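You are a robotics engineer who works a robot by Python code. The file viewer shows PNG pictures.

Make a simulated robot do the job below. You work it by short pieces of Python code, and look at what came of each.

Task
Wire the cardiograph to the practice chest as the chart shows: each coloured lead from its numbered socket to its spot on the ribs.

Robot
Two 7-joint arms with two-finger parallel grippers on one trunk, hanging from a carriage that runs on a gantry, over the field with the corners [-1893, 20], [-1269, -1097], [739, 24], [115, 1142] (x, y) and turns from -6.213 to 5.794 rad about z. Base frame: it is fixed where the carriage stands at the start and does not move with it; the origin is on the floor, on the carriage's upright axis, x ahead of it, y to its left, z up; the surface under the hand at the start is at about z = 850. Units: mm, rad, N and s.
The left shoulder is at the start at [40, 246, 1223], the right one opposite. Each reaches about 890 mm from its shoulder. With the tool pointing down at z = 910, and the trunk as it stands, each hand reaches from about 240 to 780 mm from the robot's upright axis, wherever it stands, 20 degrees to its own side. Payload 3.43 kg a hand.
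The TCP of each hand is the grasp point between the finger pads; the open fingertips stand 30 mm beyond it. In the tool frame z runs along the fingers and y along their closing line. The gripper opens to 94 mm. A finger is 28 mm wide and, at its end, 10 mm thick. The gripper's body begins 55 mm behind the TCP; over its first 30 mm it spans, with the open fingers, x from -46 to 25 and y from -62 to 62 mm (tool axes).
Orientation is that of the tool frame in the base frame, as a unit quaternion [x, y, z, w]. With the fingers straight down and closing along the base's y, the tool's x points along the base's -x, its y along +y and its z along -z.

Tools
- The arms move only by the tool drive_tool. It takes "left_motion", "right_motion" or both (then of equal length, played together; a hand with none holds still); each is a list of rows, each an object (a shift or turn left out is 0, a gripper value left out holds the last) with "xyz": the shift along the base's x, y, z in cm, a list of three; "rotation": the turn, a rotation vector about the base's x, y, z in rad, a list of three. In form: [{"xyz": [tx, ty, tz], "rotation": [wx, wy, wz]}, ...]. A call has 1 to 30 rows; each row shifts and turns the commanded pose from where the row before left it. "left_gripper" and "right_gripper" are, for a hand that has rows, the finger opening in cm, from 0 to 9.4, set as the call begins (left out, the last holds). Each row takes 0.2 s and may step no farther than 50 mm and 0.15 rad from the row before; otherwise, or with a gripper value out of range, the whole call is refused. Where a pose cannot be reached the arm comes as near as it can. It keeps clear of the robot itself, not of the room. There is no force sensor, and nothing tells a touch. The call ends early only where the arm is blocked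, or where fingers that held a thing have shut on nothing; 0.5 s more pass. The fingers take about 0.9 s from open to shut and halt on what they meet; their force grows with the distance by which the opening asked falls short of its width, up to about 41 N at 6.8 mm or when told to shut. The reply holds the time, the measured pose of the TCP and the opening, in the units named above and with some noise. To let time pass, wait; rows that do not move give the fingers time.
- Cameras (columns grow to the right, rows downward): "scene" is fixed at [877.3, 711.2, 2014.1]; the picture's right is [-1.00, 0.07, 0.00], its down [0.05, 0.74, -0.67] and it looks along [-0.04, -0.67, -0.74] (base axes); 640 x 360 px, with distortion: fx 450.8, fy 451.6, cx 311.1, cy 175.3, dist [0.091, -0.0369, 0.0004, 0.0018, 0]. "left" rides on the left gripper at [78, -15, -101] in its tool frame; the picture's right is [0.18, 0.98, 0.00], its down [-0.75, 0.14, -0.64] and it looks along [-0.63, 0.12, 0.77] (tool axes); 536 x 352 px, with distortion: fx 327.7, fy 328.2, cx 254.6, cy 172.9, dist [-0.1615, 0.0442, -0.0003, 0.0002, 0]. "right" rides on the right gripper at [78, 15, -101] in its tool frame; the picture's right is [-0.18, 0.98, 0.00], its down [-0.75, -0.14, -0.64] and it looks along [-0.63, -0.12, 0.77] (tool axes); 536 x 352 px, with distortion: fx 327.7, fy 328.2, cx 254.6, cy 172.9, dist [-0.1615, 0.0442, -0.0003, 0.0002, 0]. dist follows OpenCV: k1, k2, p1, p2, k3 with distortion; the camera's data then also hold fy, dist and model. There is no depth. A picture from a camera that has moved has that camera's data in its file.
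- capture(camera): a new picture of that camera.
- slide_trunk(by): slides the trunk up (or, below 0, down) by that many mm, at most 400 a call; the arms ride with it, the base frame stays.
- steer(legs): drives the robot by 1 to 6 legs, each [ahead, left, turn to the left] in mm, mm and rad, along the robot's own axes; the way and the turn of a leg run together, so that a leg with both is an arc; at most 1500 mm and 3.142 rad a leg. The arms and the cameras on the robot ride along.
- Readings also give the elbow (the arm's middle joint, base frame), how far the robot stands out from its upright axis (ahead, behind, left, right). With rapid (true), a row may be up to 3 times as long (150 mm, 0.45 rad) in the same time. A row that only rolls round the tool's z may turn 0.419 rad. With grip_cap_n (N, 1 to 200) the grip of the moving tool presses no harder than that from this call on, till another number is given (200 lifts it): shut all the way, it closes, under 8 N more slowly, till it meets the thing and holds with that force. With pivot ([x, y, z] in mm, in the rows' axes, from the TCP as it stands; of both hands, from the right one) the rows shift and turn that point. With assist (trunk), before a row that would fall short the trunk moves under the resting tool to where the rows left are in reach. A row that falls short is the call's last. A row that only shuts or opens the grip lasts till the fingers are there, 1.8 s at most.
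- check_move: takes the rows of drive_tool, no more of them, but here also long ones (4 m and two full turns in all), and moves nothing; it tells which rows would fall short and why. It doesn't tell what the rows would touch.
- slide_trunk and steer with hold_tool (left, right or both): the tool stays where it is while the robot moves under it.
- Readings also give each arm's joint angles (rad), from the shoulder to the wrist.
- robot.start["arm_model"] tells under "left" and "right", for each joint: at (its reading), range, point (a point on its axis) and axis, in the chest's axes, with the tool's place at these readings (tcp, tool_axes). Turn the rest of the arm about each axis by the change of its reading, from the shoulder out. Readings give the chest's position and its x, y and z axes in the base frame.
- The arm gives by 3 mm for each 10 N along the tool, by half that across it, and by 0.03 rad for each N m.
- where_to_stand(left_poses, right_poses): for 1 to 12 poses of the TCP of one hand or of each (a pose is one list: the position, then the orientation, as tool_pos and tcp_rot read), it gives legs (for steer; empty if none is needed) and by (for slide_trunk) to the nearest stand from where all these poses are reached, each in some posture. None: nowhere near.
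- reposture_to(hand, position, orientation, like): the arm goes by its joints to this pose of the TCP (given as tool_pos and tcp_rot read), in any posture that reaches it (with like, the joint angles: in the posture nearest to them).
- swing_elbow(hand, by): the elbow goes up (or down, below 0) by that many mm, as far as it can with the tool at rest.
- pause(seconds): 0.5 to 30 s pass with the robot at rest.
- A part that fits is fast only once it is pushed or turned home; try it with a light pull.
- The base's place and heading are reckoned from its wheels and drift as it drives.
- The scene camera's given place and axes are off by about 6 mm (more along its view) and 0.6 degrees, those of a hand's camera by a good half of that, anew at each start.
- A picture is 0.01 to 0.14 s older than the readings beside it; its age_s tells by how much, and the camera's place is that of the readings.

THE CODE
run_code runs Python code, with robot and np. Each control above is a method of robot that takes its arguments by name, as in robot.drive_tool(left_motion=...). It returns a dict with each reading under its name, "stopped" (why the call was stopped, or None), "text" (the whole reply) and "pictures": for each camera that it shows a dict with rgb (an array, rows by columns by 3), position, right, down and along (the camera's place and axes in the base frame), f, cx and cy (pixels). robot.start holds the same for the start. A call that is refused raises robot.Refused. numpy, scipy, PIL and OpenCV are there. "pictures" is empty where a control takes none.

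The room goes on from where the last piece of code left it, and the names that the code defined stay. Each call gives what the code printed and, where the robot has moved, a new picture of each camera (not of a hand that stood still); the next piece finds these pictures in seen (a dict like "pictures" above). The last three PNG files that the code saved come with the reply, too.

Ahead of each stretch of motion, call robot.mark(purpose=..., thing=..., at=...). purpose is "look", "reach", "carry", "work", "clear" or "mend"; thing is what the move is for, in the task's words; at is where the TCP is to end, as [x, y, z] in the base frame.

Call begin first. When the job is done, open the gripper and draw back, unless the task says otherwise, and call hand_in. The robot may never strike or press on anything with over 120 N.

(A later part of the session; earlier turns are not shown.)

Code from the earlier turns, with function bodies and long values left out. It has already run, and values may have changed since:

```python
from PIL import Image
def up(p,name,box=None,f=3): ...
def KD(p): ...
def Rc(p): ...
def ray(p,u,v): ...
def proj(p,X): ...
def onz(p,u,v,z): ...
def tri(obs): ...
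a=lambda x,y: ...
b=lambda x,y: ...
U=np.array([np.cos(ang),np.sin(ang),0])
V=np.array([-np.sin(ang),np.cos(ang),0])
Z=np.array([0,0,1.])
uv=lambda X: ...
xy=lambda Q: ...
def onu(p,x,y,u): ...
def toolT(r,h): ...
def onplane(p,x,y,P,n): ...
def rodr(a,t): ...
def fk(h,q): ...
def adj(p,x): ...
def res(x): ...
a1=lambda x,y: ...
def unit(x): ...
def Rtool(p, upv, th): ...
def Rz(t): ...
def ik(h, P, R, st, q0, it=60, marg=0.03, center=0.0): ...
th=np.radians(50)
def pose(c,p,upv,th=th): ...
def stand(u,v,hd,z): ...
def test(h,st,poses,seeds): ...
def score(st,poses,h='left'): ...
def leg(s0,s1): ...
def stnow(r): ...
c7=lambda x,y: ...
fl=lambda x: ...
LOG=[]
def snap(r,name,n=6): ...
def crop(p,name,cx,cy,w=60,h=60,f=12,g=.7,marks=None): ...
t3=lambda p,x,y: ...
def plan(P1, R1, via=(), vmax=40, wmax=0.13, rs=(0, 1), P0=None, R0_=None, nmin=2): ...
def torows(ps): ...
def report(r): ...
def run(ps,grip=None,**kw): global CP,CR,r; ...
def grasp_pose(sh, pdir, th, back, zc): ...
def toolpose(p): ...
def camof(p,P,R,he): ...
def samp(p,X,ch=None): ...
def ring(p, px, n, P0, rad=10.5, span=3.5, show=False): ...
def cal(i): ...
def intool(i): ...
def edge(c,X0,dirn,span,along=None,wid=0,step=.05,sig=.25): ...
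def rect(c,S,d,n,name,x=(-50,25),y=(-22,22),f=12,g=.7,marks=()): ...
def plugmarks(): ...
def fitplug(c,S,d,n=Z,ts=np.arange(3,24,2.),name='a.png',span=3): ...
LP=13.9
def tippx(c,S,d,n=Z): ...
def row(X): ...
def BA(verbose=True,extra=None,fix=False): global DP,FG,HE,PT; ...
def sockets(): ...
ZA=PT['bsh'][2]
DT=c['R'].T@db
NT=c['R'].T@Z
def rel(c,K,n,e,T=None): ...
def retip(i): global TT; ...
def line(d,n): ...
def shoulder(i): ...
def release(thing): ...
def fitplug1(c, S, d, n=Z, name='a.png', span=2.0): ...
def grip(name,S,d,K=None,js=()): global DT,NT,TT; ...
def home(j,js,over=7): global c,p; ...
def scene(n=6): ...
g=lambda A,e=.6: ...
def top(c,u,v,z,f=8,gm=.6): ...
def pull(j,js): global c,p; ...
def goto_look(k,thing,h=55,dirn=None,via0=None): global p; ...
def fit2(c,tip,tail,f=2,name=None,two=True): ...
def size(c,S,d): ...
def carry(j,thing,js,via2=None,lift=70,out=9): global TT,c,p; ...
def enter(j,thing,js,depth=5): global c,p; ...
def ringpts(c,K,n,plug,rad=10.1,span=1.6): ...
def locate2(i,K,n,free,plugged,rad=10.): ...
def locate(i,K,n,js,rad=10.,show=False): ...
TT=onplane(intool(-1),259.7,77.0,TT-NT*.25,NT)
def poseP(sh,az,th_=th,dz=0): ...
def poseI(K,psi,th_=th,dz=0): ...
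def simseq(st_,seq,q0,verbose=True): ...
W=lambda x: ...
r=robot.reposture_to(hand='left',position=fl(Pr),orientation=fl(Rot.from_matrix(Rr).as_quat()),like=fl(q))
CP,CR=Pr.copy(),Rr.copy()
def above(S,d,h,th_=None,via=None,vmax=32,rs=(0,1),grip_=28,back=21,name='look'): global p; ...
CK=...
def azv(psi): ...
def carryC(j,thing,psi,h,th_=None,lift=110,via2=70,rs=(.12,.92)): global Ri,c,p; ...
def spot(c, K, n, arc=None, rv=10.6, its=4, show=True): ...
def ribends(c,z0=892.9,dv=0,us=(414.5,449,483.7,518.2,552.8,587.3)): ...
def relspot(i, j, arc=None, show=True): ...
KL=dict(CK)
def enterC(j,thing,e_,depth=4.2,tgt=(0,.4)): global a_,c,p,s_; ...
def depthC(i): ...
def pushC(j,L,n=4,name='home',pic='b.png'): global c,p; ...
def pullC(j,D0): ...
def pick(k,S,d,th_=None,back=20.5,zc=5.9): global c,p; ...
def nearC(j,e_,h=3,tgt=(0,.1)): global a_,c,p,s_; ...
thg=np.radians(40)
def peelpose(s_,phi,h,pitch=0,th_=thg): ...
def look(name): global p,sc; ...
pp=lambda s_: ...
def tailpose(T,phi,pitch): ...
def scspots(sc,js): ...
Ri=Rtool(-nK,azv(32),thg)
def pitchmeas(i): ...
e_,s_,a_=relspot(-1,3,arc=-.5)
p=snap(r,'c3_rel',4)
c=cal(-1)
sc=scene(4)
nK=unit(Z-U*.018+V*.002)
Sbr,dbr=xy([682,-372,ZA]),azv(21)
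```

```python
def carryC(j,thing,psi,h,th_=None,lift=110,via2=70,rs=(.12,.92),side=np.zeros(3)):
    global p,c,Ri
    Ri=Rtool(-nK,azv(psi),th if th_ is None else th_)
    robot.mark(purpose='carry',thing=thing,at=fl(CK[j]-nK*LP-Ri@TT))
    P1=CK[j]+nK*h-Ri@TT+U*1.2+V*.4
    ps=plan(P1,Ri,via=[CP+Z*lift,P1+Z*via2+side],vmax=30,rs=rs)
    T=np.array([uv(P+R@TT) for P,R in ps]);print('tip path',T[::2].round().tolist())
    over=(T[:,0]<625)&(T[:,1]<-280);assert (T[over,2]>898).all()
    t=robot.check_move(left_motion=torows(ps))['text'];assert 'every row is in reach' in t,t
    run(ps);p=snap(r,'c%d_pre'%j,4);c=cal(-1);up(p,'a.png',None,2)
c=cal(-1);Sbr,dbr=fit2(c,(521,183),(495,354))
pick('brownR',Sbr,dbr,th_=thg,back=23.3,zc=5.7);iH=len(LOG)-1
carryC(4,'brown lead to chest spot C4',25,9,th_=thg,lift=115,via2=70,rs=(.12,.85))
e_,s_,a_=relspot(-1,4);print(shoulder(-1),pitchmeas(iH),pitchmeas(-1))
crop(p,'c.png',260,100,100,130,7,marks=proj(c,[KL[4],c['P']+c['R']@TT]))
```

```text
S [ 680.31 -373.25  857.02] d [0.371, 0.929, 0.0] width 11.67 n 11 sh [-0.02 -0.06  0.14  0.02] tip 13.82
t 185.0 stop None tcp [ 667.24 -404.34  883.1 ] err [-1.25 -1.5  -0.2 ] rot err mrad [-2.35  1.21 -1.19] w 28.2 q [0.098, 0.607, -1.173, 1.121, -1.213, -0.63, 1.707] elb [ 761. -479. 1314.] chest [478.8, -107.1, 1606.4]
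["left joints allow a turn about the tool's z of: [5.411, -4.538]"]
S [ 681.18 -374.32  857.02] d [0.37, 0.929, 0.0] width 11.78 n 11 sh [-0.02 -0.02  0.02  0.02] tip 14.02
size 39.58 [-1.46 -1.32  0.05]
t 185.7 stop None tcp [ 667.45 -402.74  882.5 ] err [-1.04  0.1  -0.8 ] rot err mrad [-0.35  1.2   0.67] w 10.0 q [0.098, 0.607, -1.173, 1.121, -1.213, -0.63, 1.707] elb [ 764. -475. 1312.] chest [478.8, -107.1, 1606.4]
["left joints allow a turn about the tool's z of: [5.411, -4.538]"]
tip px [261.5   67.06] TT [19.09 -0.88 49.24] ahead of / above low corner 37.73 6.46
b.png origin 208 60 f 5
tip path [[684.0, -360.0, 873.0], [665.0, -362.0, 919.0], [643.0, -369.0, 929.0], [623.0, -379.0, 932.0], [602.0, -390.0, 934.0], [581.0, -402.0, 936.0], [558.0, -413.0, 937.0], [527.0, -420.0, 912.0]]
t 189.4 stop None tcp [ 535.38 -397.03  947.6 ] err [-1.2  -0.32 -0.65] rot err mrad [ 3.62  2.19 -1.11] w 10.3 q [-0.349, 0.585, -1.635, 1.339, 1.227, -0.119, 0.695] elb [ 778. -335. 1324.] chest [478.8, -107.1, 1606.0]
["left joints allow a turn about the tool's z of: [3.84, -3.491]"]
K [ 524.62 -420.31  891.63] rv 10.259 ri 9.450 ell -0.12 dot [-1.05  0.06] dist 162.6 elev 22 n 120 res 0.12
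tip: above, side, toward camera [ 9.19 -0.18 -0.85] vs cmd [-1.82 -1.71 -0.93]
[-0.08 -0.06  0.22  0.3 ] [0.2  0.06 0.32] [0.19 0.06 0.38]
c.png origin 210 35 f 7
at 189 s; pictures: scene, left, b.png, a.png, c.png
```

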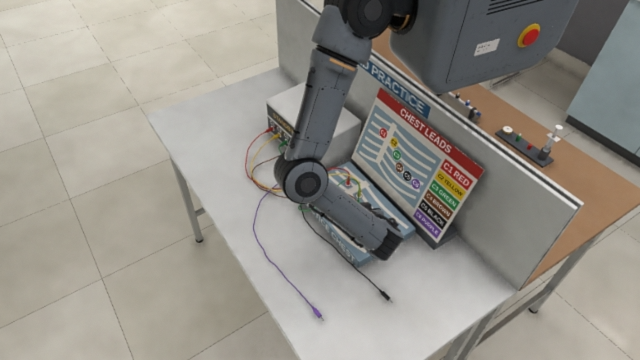

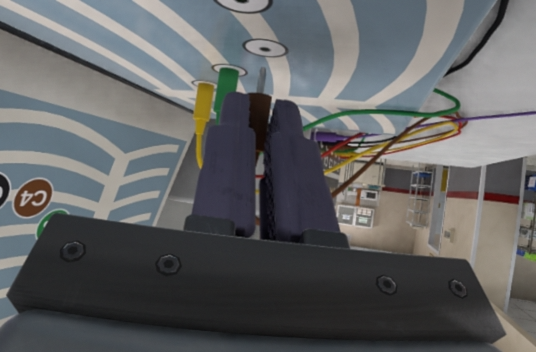

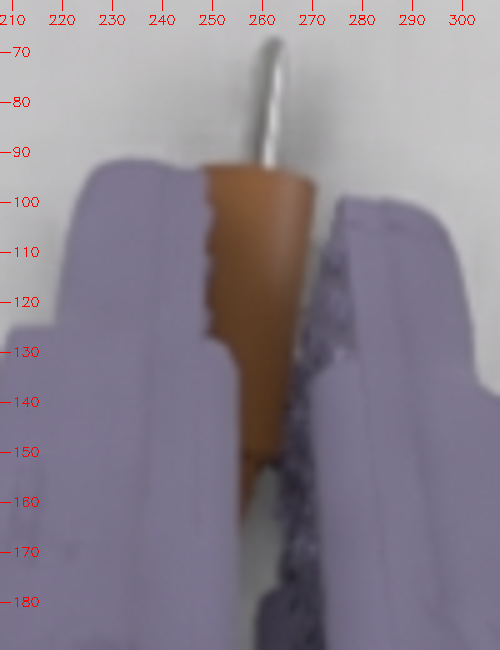

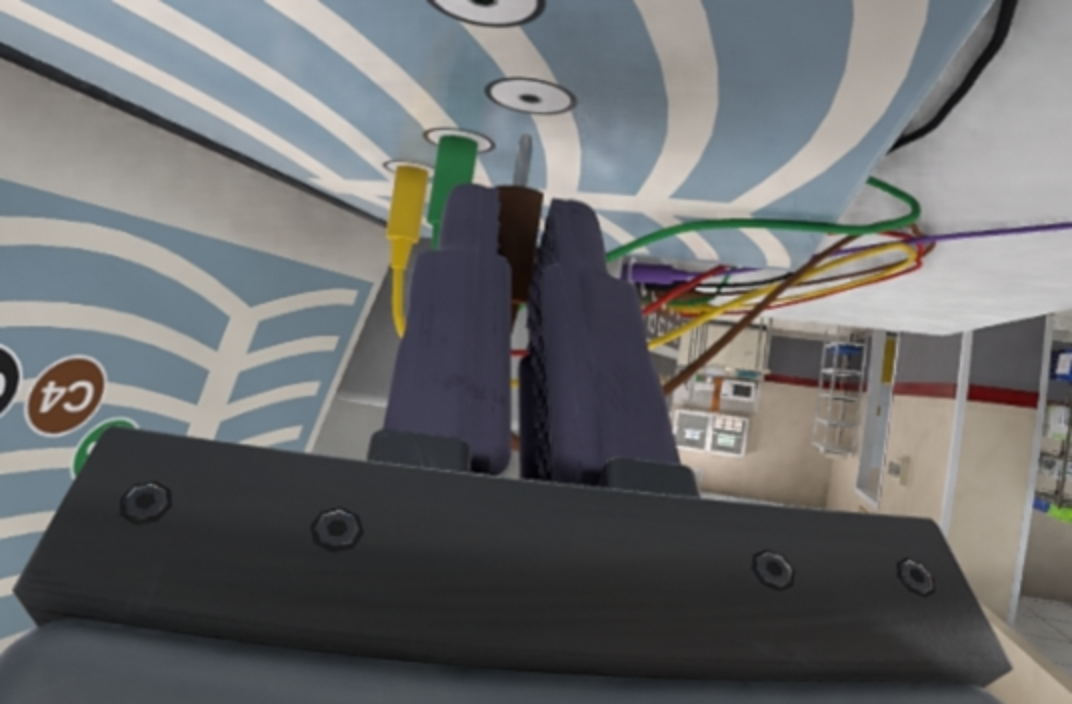

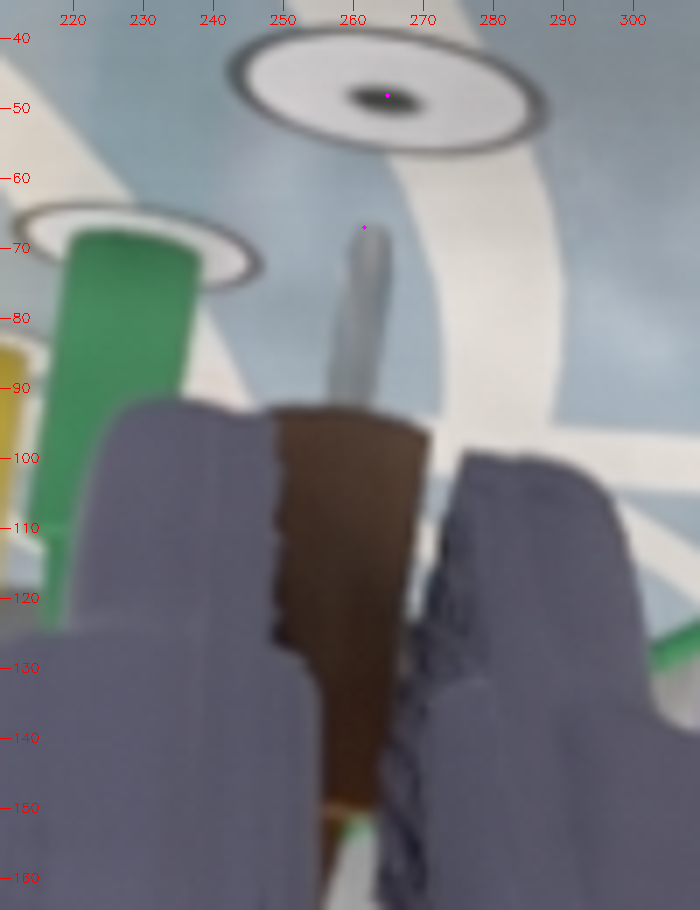

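```python
TT=onplane(intool(-1),262.9,66.9,TT-NT*.35,NT)
e_,s_,a_=relspot(-1,4)
e_=nearC(4,e_,h=5.5,tgt=(0,-.1))
e5,_,_=relspot(-1,5);print(uv(KL[5]-KL[4]))
crop(p,'c.png',262,70,90,70,8,marks=proj(c,[KL[4],c['P']+c['R']@TT]))
```

```text
K [ 524.61 -420.32  891.63] rv 10.260 ri 9.450 ell -0.12 dot [-1.05  0.06] dist 162.6 elev 22 n 120 res 0.12
tip: above, side, toward camera [ 8.87  0.5  -1.2 ] vs cmd [-1.82 -1.71 -0.93]
t 190.4 stop None tcp [ 535.44 -395.69  944.1 ] err [-1.22 -0.18 -0.78] rot err mrad [ 2.83  1.91 -2.35] w 10.3 q [-0.335, 0.572, -1.662, 1.309, 1.239, -0.129, 0.717] elb [ 774. -334. 1322.] chest [478.8, -107.1, 1606.4]
["left joints allow a turn about the tool's z of: [3.84, -3.491]"]
K [ 523.94 -419.47  892.16] rv 10.260 ri 9.458 ell -0.05 dot [-1.  0.] dist 163.0 elev 21 n 99 res 0.09
tip: above, side, toward camera [5.15 0.67 0.72] vs cmd [-1.56 -0.42 -0.73]
K [ 528.1  -375.36  892.35] rv 10.260 ri 9.487 ell -0.00 dot [-0.86  0.05] dist 124.1 elev 27 n 80 res 0.05
tip: above, side, toward camera [  4.95  15.59 -41.01] vs cmd [-1.56 -0.42 -0.73]
[ 4.16 44.11  0.19]
c.png origin 217 35 f 8
at 190 s; pictures: scene, left, c.png
```

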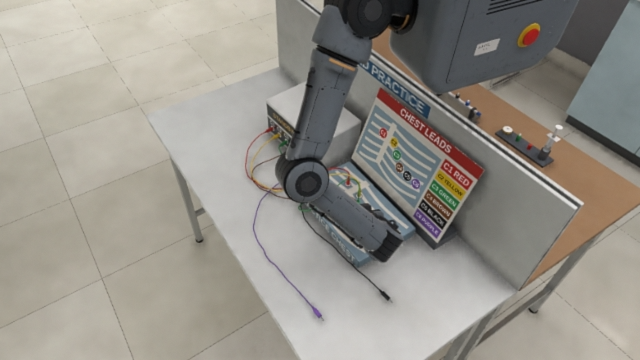

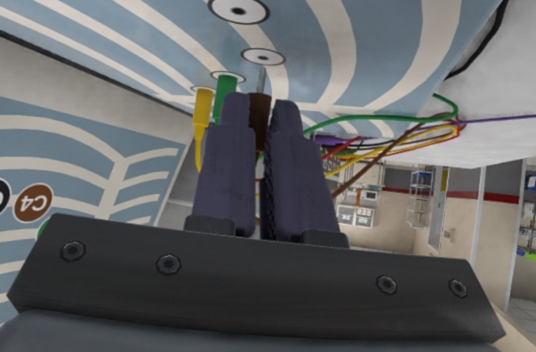

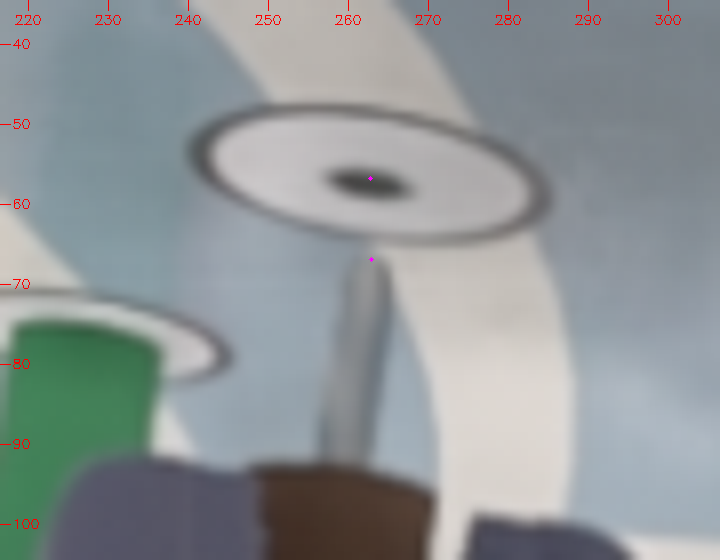

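```python
e_=enterC(4,'brown lead into chest spot C4',e_,tgt=(0,.15))
if e_[0]<-2.3: D=pushC(4,13.7+e_[0]+6)
```

```text
t 191.6 stop None tcp [ 534.52 -397.13  936.5 ] err [-1.45 -1.37  0.98] rot err mrad [-1.45  3.33 -0.53] w 10.3 q [-0.337, 0.548, -1.649, 1.255, 1.227, -0.113, 0.744] elb [ 770. -332. 1320.] chest [478.8, -107.2, 1606.5]
["left joints allow a turn about the tool's z of: [3.84, -3.491]"]
K [ 523.84 -419.74  892.99] rv 10.261 ri 9.439 ell -0.10 dot [-1.62 -0.22] dist 158.7 elev 18 n 93 res 0.10
tip: above, side, toward camera [-3.67 -0.06 -0.83] vs cmd [-2.03 -1.36  0.51]
shoulder [-0.15 -0.18 -0.08 -0.01]
a.png origin 210 55 f 7
t 192.7 stop None tcp [ 535.84 -395.8   924.3 ] err [-0.42 -0.01  4.81] rot err mrad [-9.64  8.18  0.68] w 10.3 q [-0.342, 0.511, -1.632, 1.173, 1.22, -0.084, 0.785] elb [ 757. -327. 1314.] chest [479.0, -106.9, 1606.7]
["left joints allow a turn about the tool's z of: [4.014, -3.491]"]
depth [13.72 13.76 13.72 13.72] shoulder [-0.15 -0.18 -0.06 -0.  ] vs cmd [-1.04 -0.4   4.74]
b.png origin 210 60 f 7
at 193 s; pictures: scene, left, a.png, b.png
```

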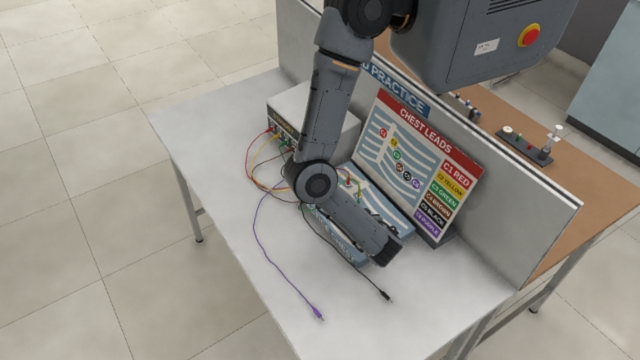

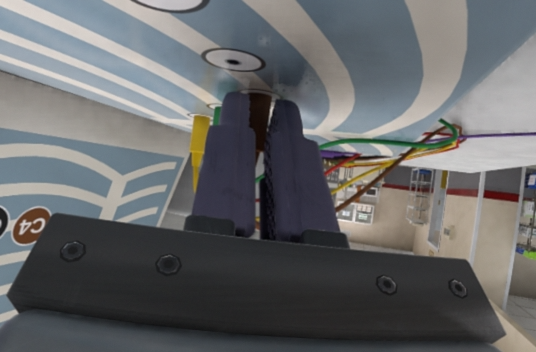

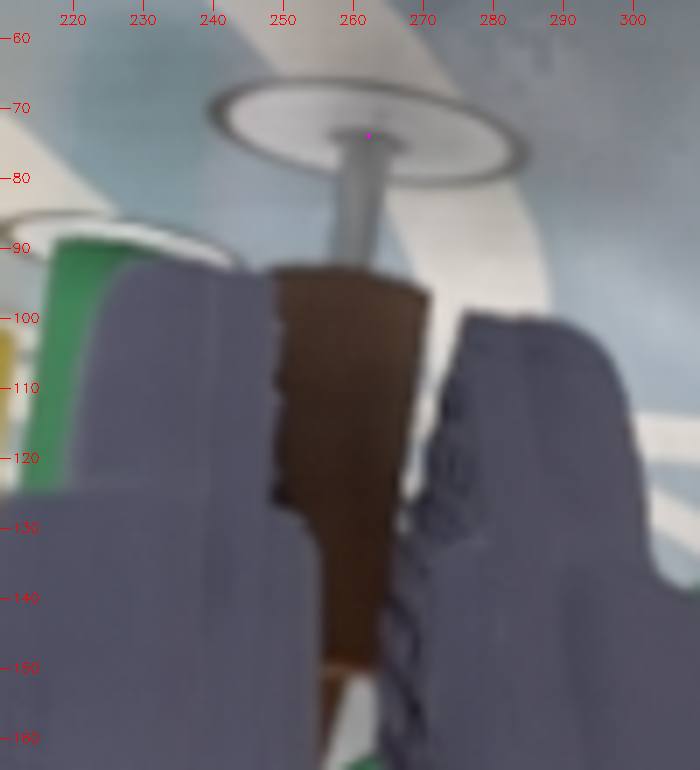

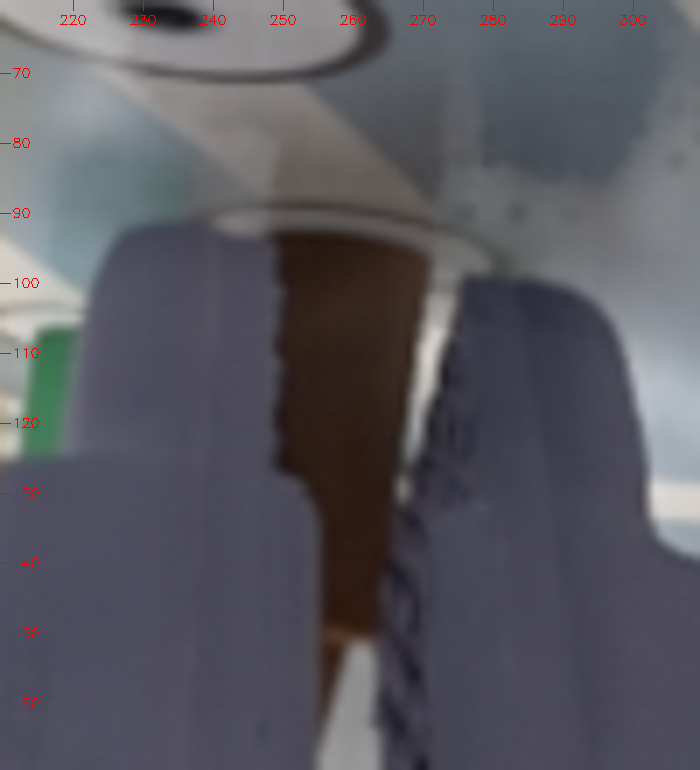

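```python
def pullC2(j,D0,iin,ein):
    zt=cal(iin)['P'][2]-(13.75+ein)+1.3
    D=pushC(j,-(zt-CP[2]),2,'pull','c.png');assert D>D0-.4,'came loose';return D
pullC2(4,D,-2,e_[0])
e5,_,_=relspot(-1,5);CK[5]=KL[5].copy()
release('brown lead in chest spot C4')
p=snap(r,'c4_rel',4);crop(p,'b.png',250,130,150,150,5)
thk=np.radians(45)
Sk,dk=xy([597,-170,ZA]),azv(-5)
robot.mark(purpose='reach',thing='black lead, chest-end plug',at=fl(grasp_pose(Sk,dk,thk,22,851.3)[0]))
above(Sk,dk,35,th_=thk,back=22,via=lambda P1:[CP+a_*80+Z*55,P1+Z*85],rs=(.15,.95))
```

```text
t 193.5 stop None tcp [ 535.13 -396.66  925.8 ] err [-1.   -0.88 -1.45] rot err mrad [ 5.9   1.01 -1.04] w 10.3 q [-0.337, 0.531, -1.634, 1.216, 1.204, -0.108, 0.763] elb [ 761. -329. 1316.] chest [478.7, -107.1, 1606.2]
["left joints allow a turn about the tool's z of: [3.84, -3.491]"]
depth [13.72 13.76 13.72 13.76] shoulder [-0.18 -0.18 -0.06 -0.03] vs cmd [-1.02 -1.57 -0.78]
c.png origin 210 60 f 7
K [ 528.7  -376.44  893.42] rv 10.261 ri 9.487 ell 0.07 dot [-1.21 -0.1 ] dist 116.1 elev 19 n 120 res 0.06
tip: above, side, toward camera [-13.87  14.84 -41.56] vs cmd [-1.02 -1.57 -0.78]
t 194.3 stop None tcp [ 535.15 -397.02  926.5 ] err [-0.97 -1.24 -0.75] rot err mrad [ 0.27  3.89 -1.09] w 24.2 q [-0.34, 0.527, -1.634, 1.21, 1.211, -0.099, 0.766] elb [ 761. -329. 1317.] chest [478.8, -107.1, 1606.5]
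["left joints allow a turn about the tool's z of: [3.84, -3.491]"]
b.png origin 175 55 f 5
t 198.2 stop None tcp [ 596.47 -204.72  918.4 ] err [-0.44 -1.27  0.67] rot err mrad [-0.58 -0.51  1.39] w 28.3 q [-0.3, 0.663, -1.117, 1.389, -0.932, -0.517, 2.03] elb [ 795. -370. 1332.] chest [479.4, -105.9, 1604.1]
["left joints allow a turn about the tool's z of: [5.76, -2.793]"]
at 198 s; pictures: scene, left, c.png, b.png, a.png
```

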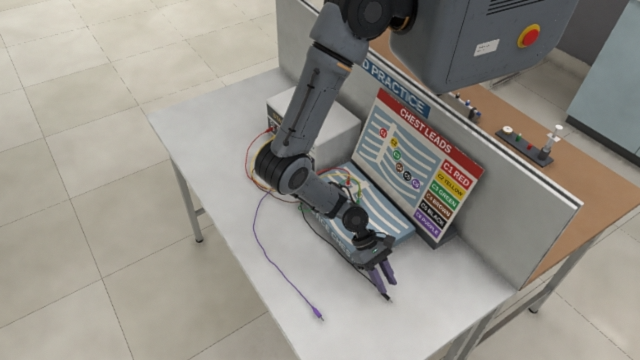

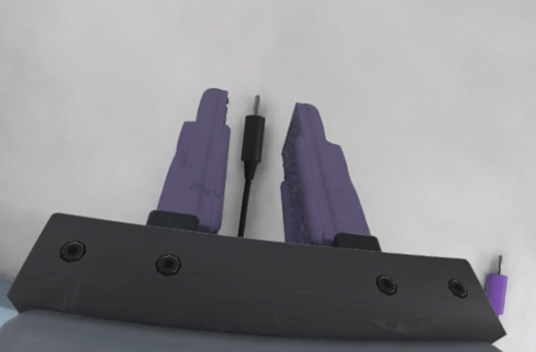

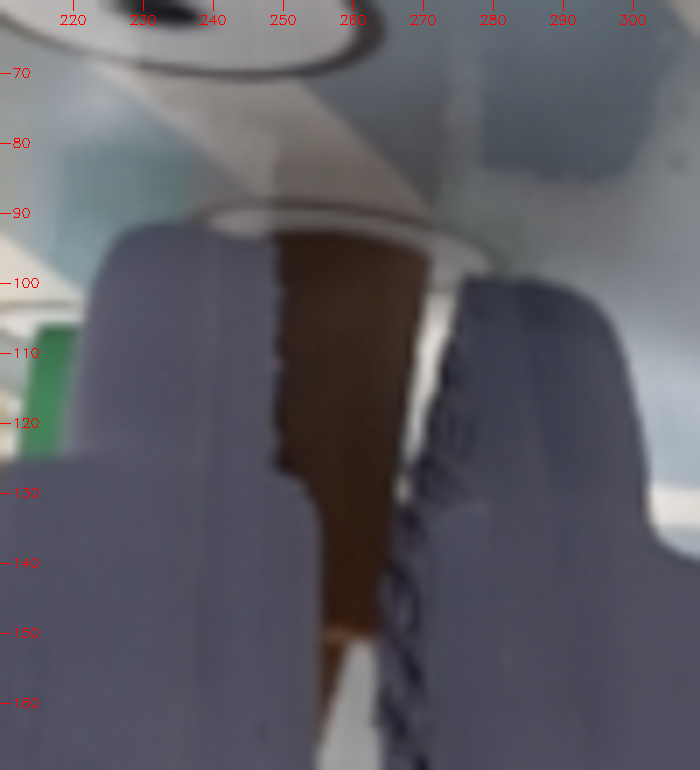

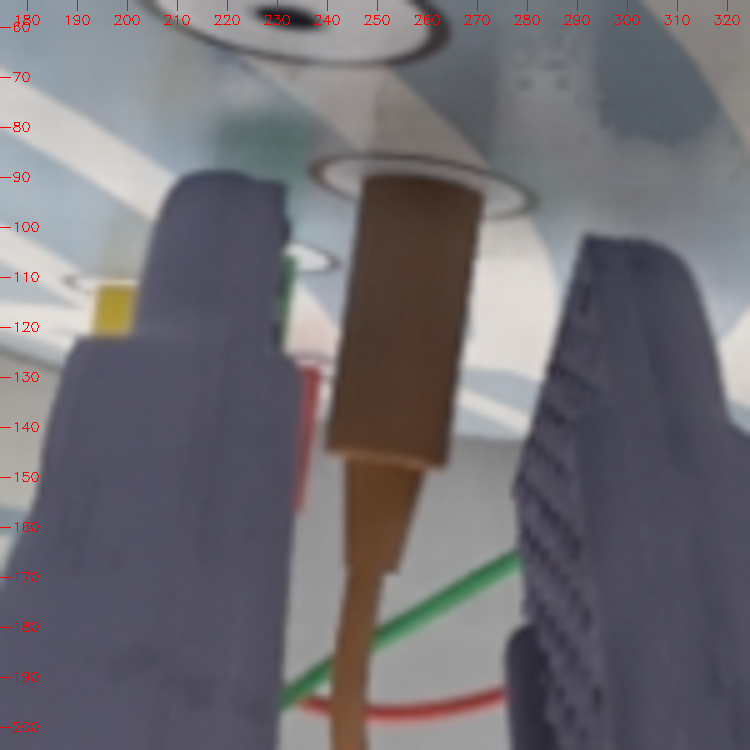

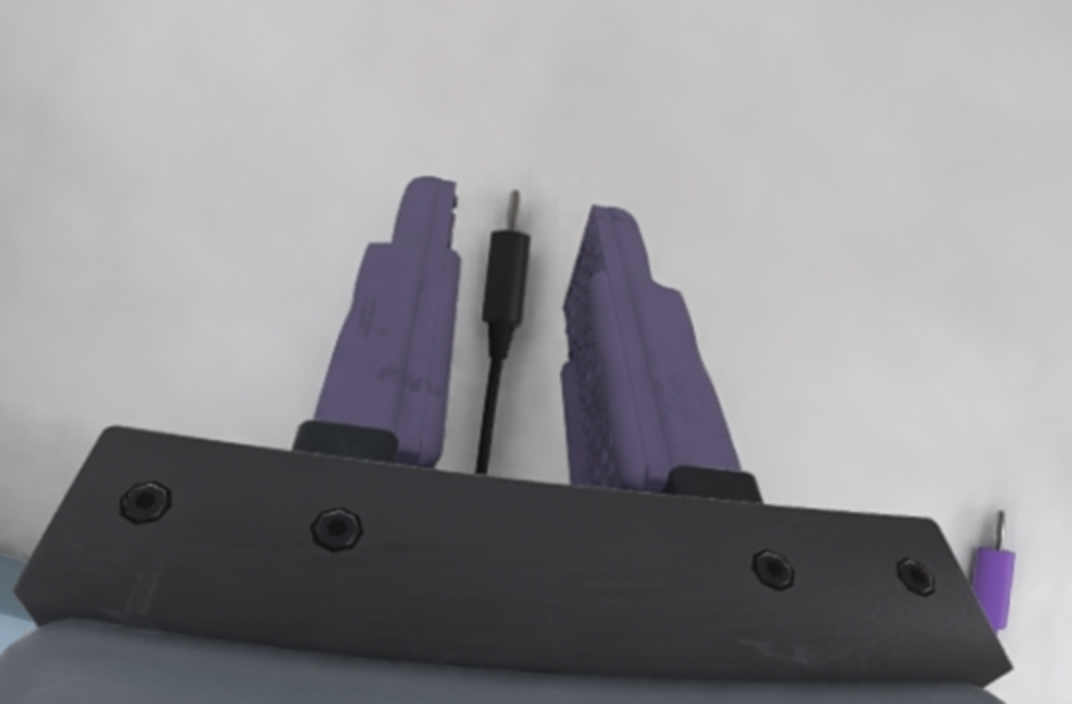

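```python
c=cal(-1);Sk,dk=fit2(c,(516,190),(497,358));Sp,dpu=fit2(c,(1002,511),(991,630))
pick('blackR',Sk,dk,th_=thk,back=21.8,zc=5.8);iH=len(LOG)-1
TAIL=TT-DT*(LP+37);EX=np.array([612,-587,853.]);L_0=np.linalg.norm(uv(CP+CR@TAIL)-EX)
Ri=Rtool(-nK,azv(18),thk)
robot.mark(purpose='carry',thing='black lead to chest spot C5',at=fl(CK[5]-nK*LP-Ri@TT))
P1=CK[5]+nK*9-Ri@TT+U*1.0+V*.9
ps=plan(P1,Ri,via=[CP+Z*105-V*55+U*30,P1+Z*70],vmax=30,rs=(.15,.88))
Ls=[round(np.linalg.norm(uv(P+R@TAIL)-EX)) for P,R in ps];T=np.array([uv(P+R@TT) for P,R in ps]);print(L_0,Ls,T[::2].round().tolist())
assert max(Ls)<=L_0+1 and (T[T[:,1]<-275,2]>898).all()
t=robot.check_move(left_motion=torows(ps))['text'];assert 'every row is in reach' in t,t
run(ps);p=snap(r,'c5_pre',4);c=cal(-1);up(p,'a.png',None,2)
e_,s_,a_=relspot(-1,5);print(shoulder(-1),pitchmeas(iH),pitchmeas(-1))
crop(p,'c.png',260,100,100,130,7,marks=proj(c,[KL[5],c['P']+c['R']@TT]))
```

```text
S [ 596.55 -169.93  857.02] d [-0.11, 0.994, 0.0] width 11.64 n 11 sh [-0.08 -0.01  0.02  0.01] tip 13.91
S [ 787.42 -232.37  857.02] d [-0.054, 0.999, 0.0] width 12.51 n 9 sh [-0.27 -0.62  0.11  0.08] tip 13.43
t 199.3 stop None tcp [ 599.19 -203.95  880.9 ] err [-1.01 -1.1  -1.43] rot err mrad [1.22 1.28 0.08] w 28.3 q [-0.269, 0.583, -1.124, 1.197, -0.885, -0.447, 1.934] elb [ 775. -371. 1313.] chest [479.4, -105.9, 1604.1]
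["left joints allow a turn about the tool's z of: [5.76, -2.793]"]
S [ 597.24 -170.21  857.02] d [-0.113, 0.994, 0.0] width 11.62 n 11 sh [-0.08 -0.01  0.01  0.03] tip 13.83
size 38.99 [-1.73 -0.77 -0.86]
t 200.3 stop None tcp [ 599.33 -203.91  881.  ] err [-0.88 -1.06 -1.33] rot err mrad [-0.02  1.76  3.25] w 10.4 q [-0.269, 0.583, -1.124, 1.197, -0.885, -0.447, 1.934] elb [ 775. -371. 1314.] chest [479.4, -105.9, 1604.0]
["left joints allow a turn about the tool's z of: [5.76, -2.793]"]
tip px [261.02  72.57] TT [15.82 -0.44 50.48] ahead of / above low corner 35.57 6.62
b.png origin 208 60 f 5
380.3265156853625 [374, 360, 344, 330, 320, 312, 305, 298, 293, 288, 284, 280, 276, 272, 267, 253, 249] [[598.0, -163.0, 870.0], [599.0, -198.0, 915.0], [592.0, -231.0, 928.0], [584.0, -258.0, 931.0], [576.0, -284.0, 932.0], [566.0, -310.0, 933.0], [554.0, -335.0, 934.0], [540.0, -362.0, 932.0], [530.0, -376.0, 902.0]]
t 204.1 stop None tcp [ 535.31 -351.41  949.  ] err [-1.37  0.83 -0.39] rot err mrad [ 0.65  0.82 -1.24] w 10.4 q [-0.487, 0.518, -1.525, 1.328, 1.246, -0.147, 0.677] elb [ 765. -292. 1332.] chest [479.4, -105.9, 1604.3]
["left joints allow a turn about the tool's z of: [3.84, -3.316]"]
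K [ 528.29 -376.1   892.32] rv 10.260 ri 9.484 ell 0.07 dot [-0.85 -0.04] dist 167.0 elev 26 n 120 res 0.05
tip: above, side, toward camera [ 9.47 -0.79  0.48] vs cmd [-1.93  0.   -0.6 ]
[ 0.01 -0.    0.25  0.25] [0.19 0.04 0.68] [0.17 0.04 0.77]
c.png origin 210 35 f 7
at 204 s; pictures: scene, left, b.png, a.png, c.png
```

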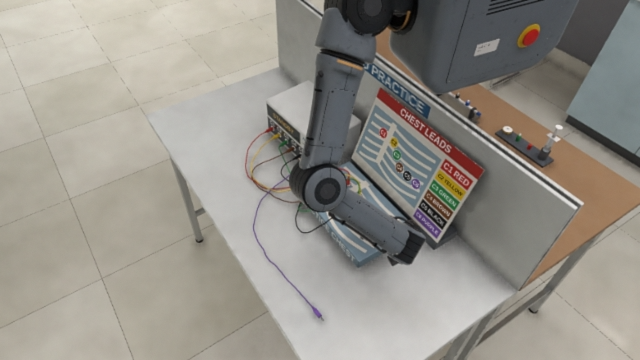

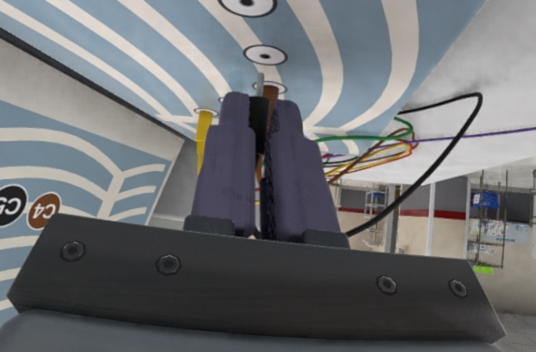

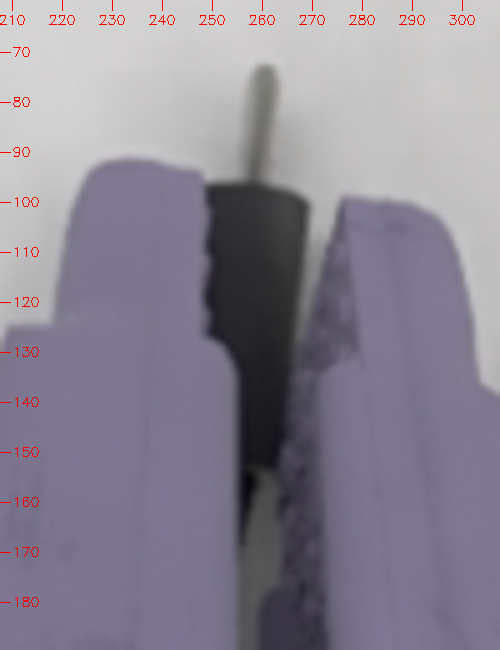

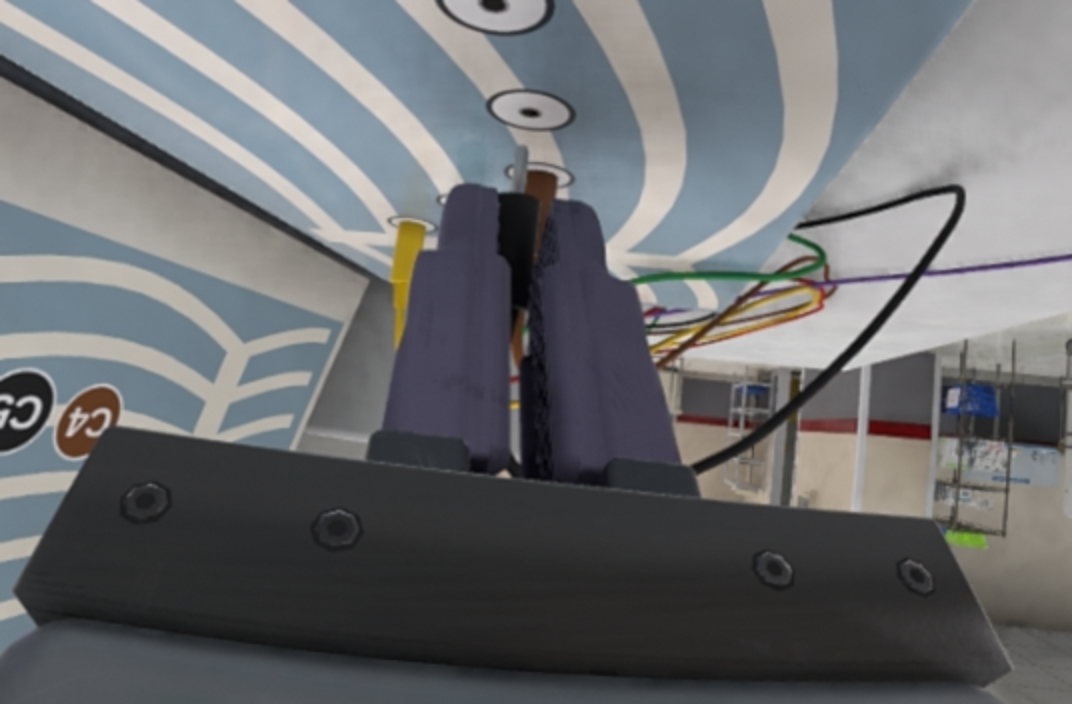

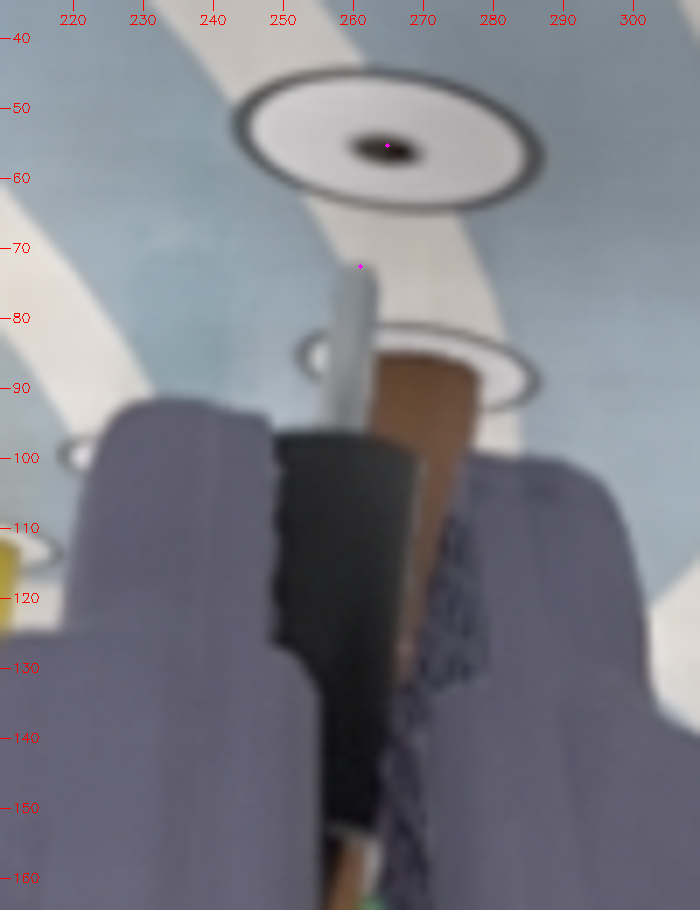

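```python
import inspect
TT=onplane(intool(-1),260.8,72.5,TT-NT*.6,NT)
print(TT)
e_,s_,a_=relspot(-1,5)
e_=nearC(5,e_,h=5)
crop(p,'a.png',260,100,120,130,6,marks=proj(c,[KL[5]]))
```

```text
[15.58 -0.48 51.1 ]
K [ 528.29 -376.1   892.32] rv 10.260 ri 9.484 ell 0.07 dot [-0.85 -0.04] dist 167.0 elev 26 n 120 res 0.05
tip: above, side, toward camera [ 9.2  -0.84 -0.12] vs cmd [-1.93  0.   -0.6 ]
t 204.8 stop None tcp [ 536.01 -353.64  944.7 ] err [-1.62 -1.34 -0.51] rot err mrad [ 3.98  0.46 -6.21] w 10.4 q [-0.485, 0.513, -1.522, 1.312, 1.237, -0.143, 0.688] elb [ 765. -288. 1330.] chest [479.4, -105.9, 1604.3]
["left joints allow a turn about the tool's z of: [3.84, -3.316]"]
K [ 528.64 -376.83  891.88] rv 10.260 ri 9.484 ell 0.10 dot [-0.92 -0.09] dist 165.1 elev 25 n 99 res 0.05
tip: above, side, toward camera [ 5.36  0.04 -0.31] vs cmd [-1.63 -1.26 -0.62]
a.png origin 200 35 f 6
at 205 s; pictures: scene, left, a.png
```

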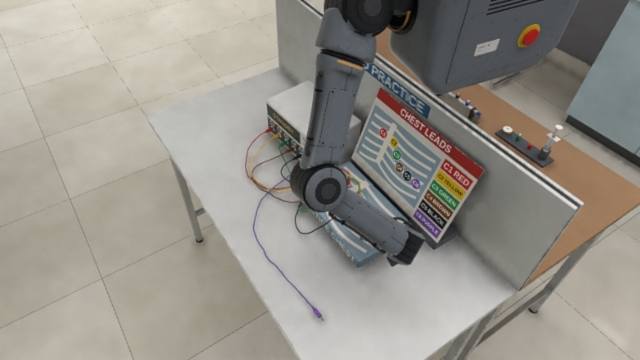

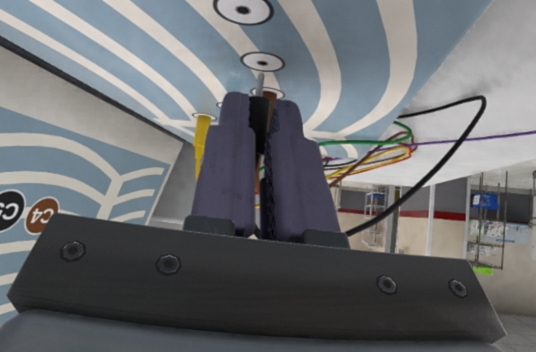

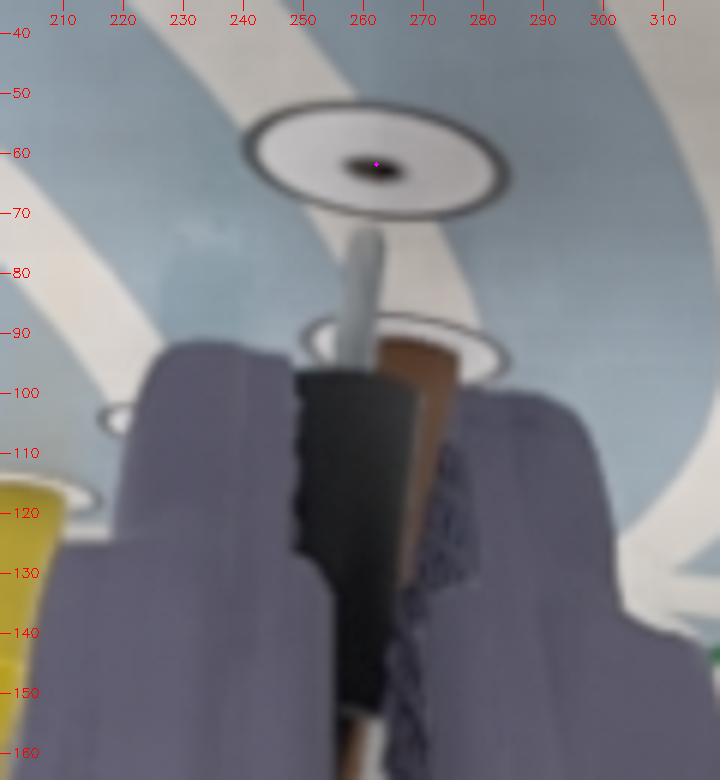

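```python
e_=enterC(5,'black lead into chest spot C5',e_,tgt=(0,.15))
```

```text
t 205.9 stop None tcp [ 536.07 -352.3   936.2 ] err [-1.83 -0.43  0.55] rot err mrad [-0.05  0.53 -2.42] w 10.4 q [-0.483, 0.49, -1.511, 1.262, 1.225, -0.131, 0.712] elb [ 757. -290. 1326.] chest [479.4, -105.9, 1604.4]
["left joints allow a turn about the tool's z of: [3.84, -3.316]"]
K [ 527.75 -375.9   892.28] rv 10.259 ri 9.465 ell 0.11 dot [-1.02 -0.28] dist 161.9 elev 22 n 93 res 0.07
tip: above, side, toward camera [-3.43 -0.14 -0.05] vs cmd [-2.73 -0.31  0.46]
shoulder [-0.08 -0.08  0.16  0.15]
a.png origin 210 55 f 7
at 206 s; pictures: scene, left, a.png
```

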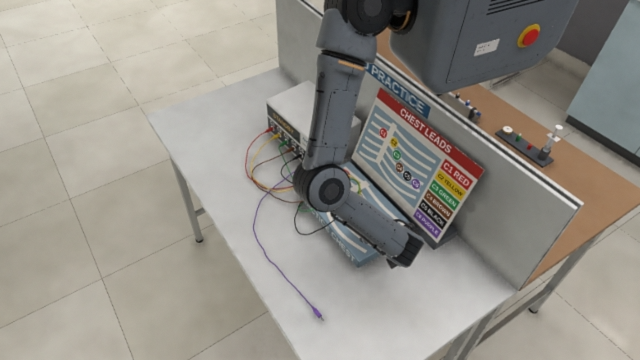

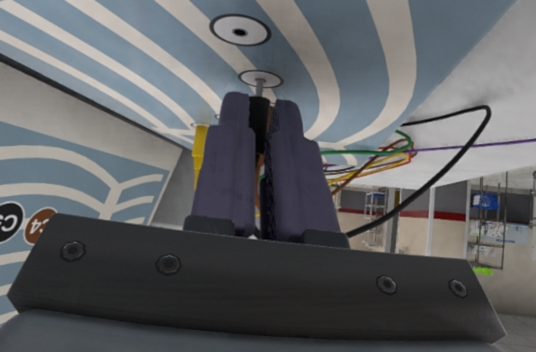

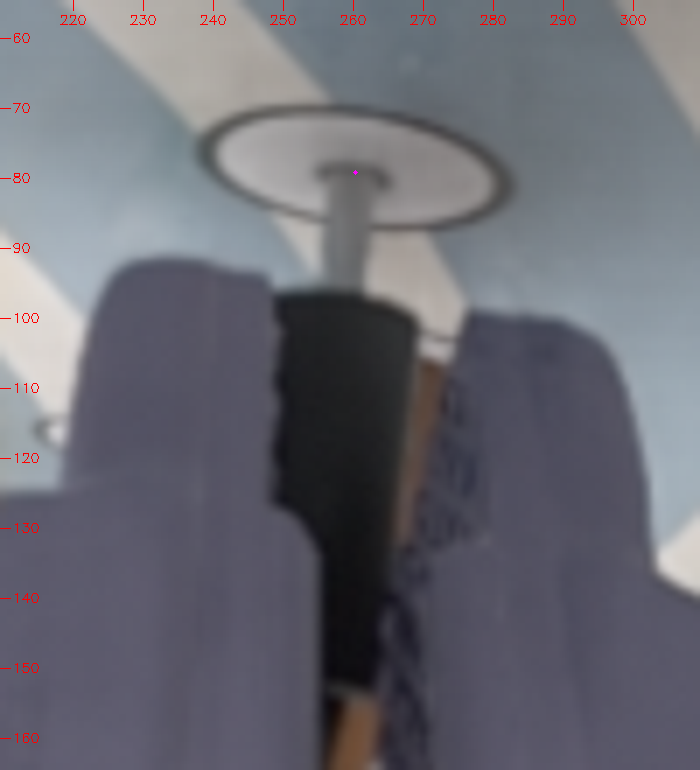

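```python
ein5=e_[0]
D=pushC(5,13.7+e_[0]+6.5)
print(D)
```

```text
t 206.9 stop None tcp [ 536.92 -351.4   924.4 ] err [-1.29  0.5   5.52] rot err mrad [-16.4    7.68  -2.7 ] w 10.4 q [-0.483, 0.449, -1.496, 1.168, 1.218, -0.091, 0.759] elb [ 742. -282. 1323.] chest [479.3, -106.4, 1606.1]
["left joints allow a turn about the tool's z of: [4.014, -3.316]"]
depth [13.68 13.64 13.56 13.48] shoulder [-0.11 -0.15  0.01  0.21] vs cmd [-1.96  0.46  5.21]
b.png origin 210 60 f 7
13.59999999999988
at 207 s; pictures: scene, left, b.png
```

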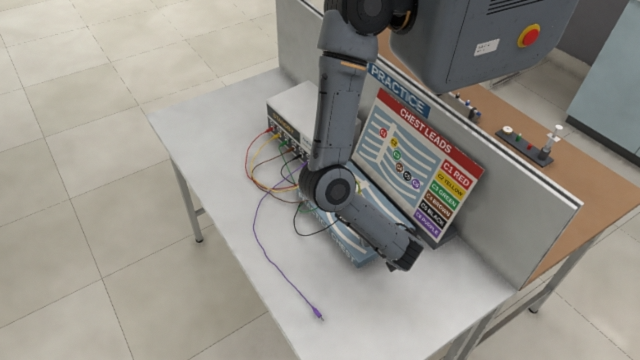

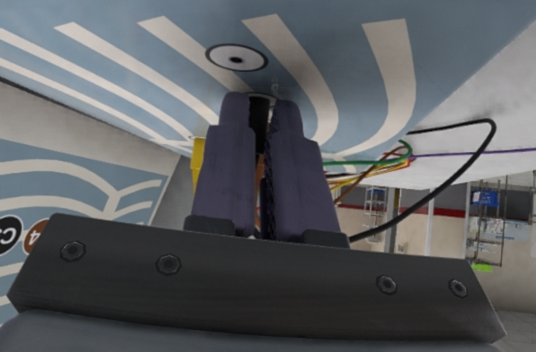

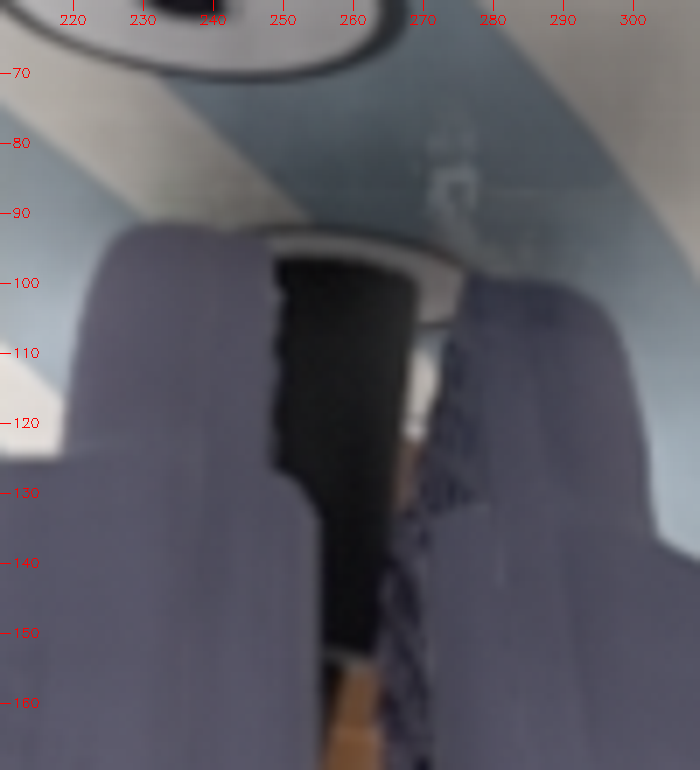

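```python
for i,l in enumerate(LOG):
    if l['name'].startswith('c') and ('home' in l['name'] or 'pull' in l['name']):
        c_=cal(i)
        try: print(i,l['name'],depthC(i),uv(c_['P']-l['cmd'][0]))
        except Exception as ex: print(i,l['name'],ex)
from PIL import Image
ims=[]
for i,l in enumerate(LOG):
    if l['name'] in('c2_home','c3_home','c4_home','c5_home','c4_home2','c3_home2'):
        ims.append(np.array(Image.fromarray(np.uint8(l['rgb'][75:125,225:295])).resize((420,300),Image.BICUBIC)));print(l['name'])
while len(ims)%2: ims.append(ims[0]*0)
Image.fromarray(np.vstack([np.hstack(ims[k:k+2]) for k in range(0,len(ims),2)])).save('a.png')
```

```text
64 c1_home [14.16 14.08 14.16 14.12] [-1.25 -0.34  5.94]
65 c1_pull [14.16 14.04 14.12 14.12] [-2.32 -0.86 -0.9 ]
73 c2_home [15.08 14.96 15.04 15.04] [-1.94 -0.95  5.62]
74 c2_pull [15.   14.88 14.92 14.92] [-1.93 -1.3  -0.36]
91 c3_home [13.96 13.52 13.48 13.4 ] [-2.68 -0.41  6.16]
92 c3_home2 [14.08 13.72 13.68 13.52] [-2.12 -0.47  7.75]
93 c3_pull [13.8  13.48 13.36 13.4 ] [-1.14 -0.39 -0.17]
101 c4_home [12.32 12.36 12.2  12.  ] [-1.04 -0.4   4.74]
102 c4_pull [12.32 12.32 12.24 12.08] [-1.02 -1.57 -0.78]
110 c5_home [13.68 13.64 13.56 13.48] [-1.96  0.46  5.21]
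c2_home
c3_home
c3_home2
c4_home
c5_home
at 207 s; pictures: a.png
```

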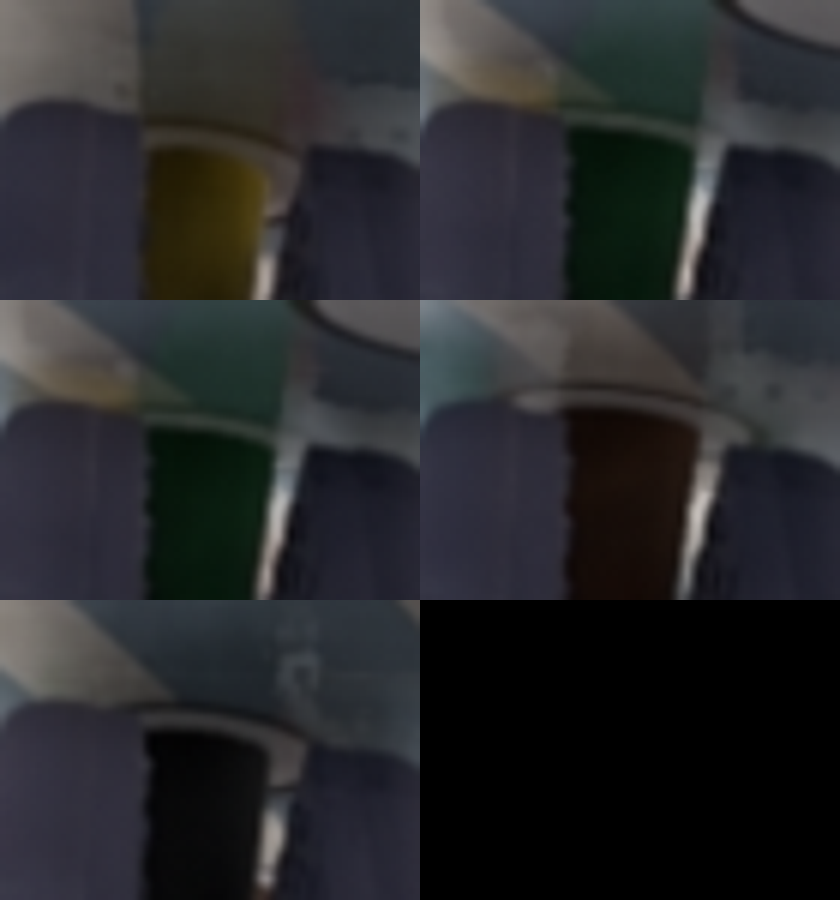

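```python
D=pushC(5,1.5,1,'home2')
print(D)
D2=pullC2(5,D,-3,ein5)
print(D2)
relspot(-1,6)
print(uv(CK[6]),uv(KL[6]))
```

```text
t 207.3 stop None tcp [ 536.97 -351.31  924.2 ] err [-1.27  0.6   6.82] rot err mrad [-19.09   9.44  -1.4 ] w 10.4 q [-0.485, 0.445, -1.494, 1.162, 1.222, -0.086, 0.763] elb [ 742. -280. 1321.] chest [479.4, -106.4, 1605.9]
["left joints allow a turn about the tool's z of: [4.014, -3.316]"]
depth [13.76 13.72 13.68 13.56] shoulder [-0.13 -0.21  0.    0.12] vs cmd [-1.58  0.23  6.81]
b.png origin 210 60 f 7
13.699999999999878
t 208.1 stop None tcp [ 535.91 -351.98  926.5 ] err [-2.15 -0.09 -0.58] rot err mrad [ 5.35 -0.97 -4.43] w 10.4 q [-0.483, 0.469, -1.494, 1.216, 1.206, -0.117, 0.733] elb [ 752. -289. 1325.] chest [478.3, -105.6, 1605.2]
["left joints allow a turn about the tool's z of: [3.84, -3.316]"]
depth [13.64 13.6  13.56 13.48] shoulder [-0.1  -0.18 -0.02  0.13] vs cmd [-2.7  -0.16 -1.09]
c.png origin 210 60 f 7
13.579999999999881
K [ 527.89 -331.78  892.49] rv 10.260 ri 9.484 ell -0.03 dot [-1.01  0.04] dist 118.7 elev 25 n 120 res 0.04
tip: above, side, toward camera [-13.91  13.44 -41.75] vs cmd [-2.7  -0.16 -1.09]
[ 529.33 -331.14  893.08] [ 527.89 -331.78  892.49]
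at 208 s; pictures: scene, b.png, c.png
```

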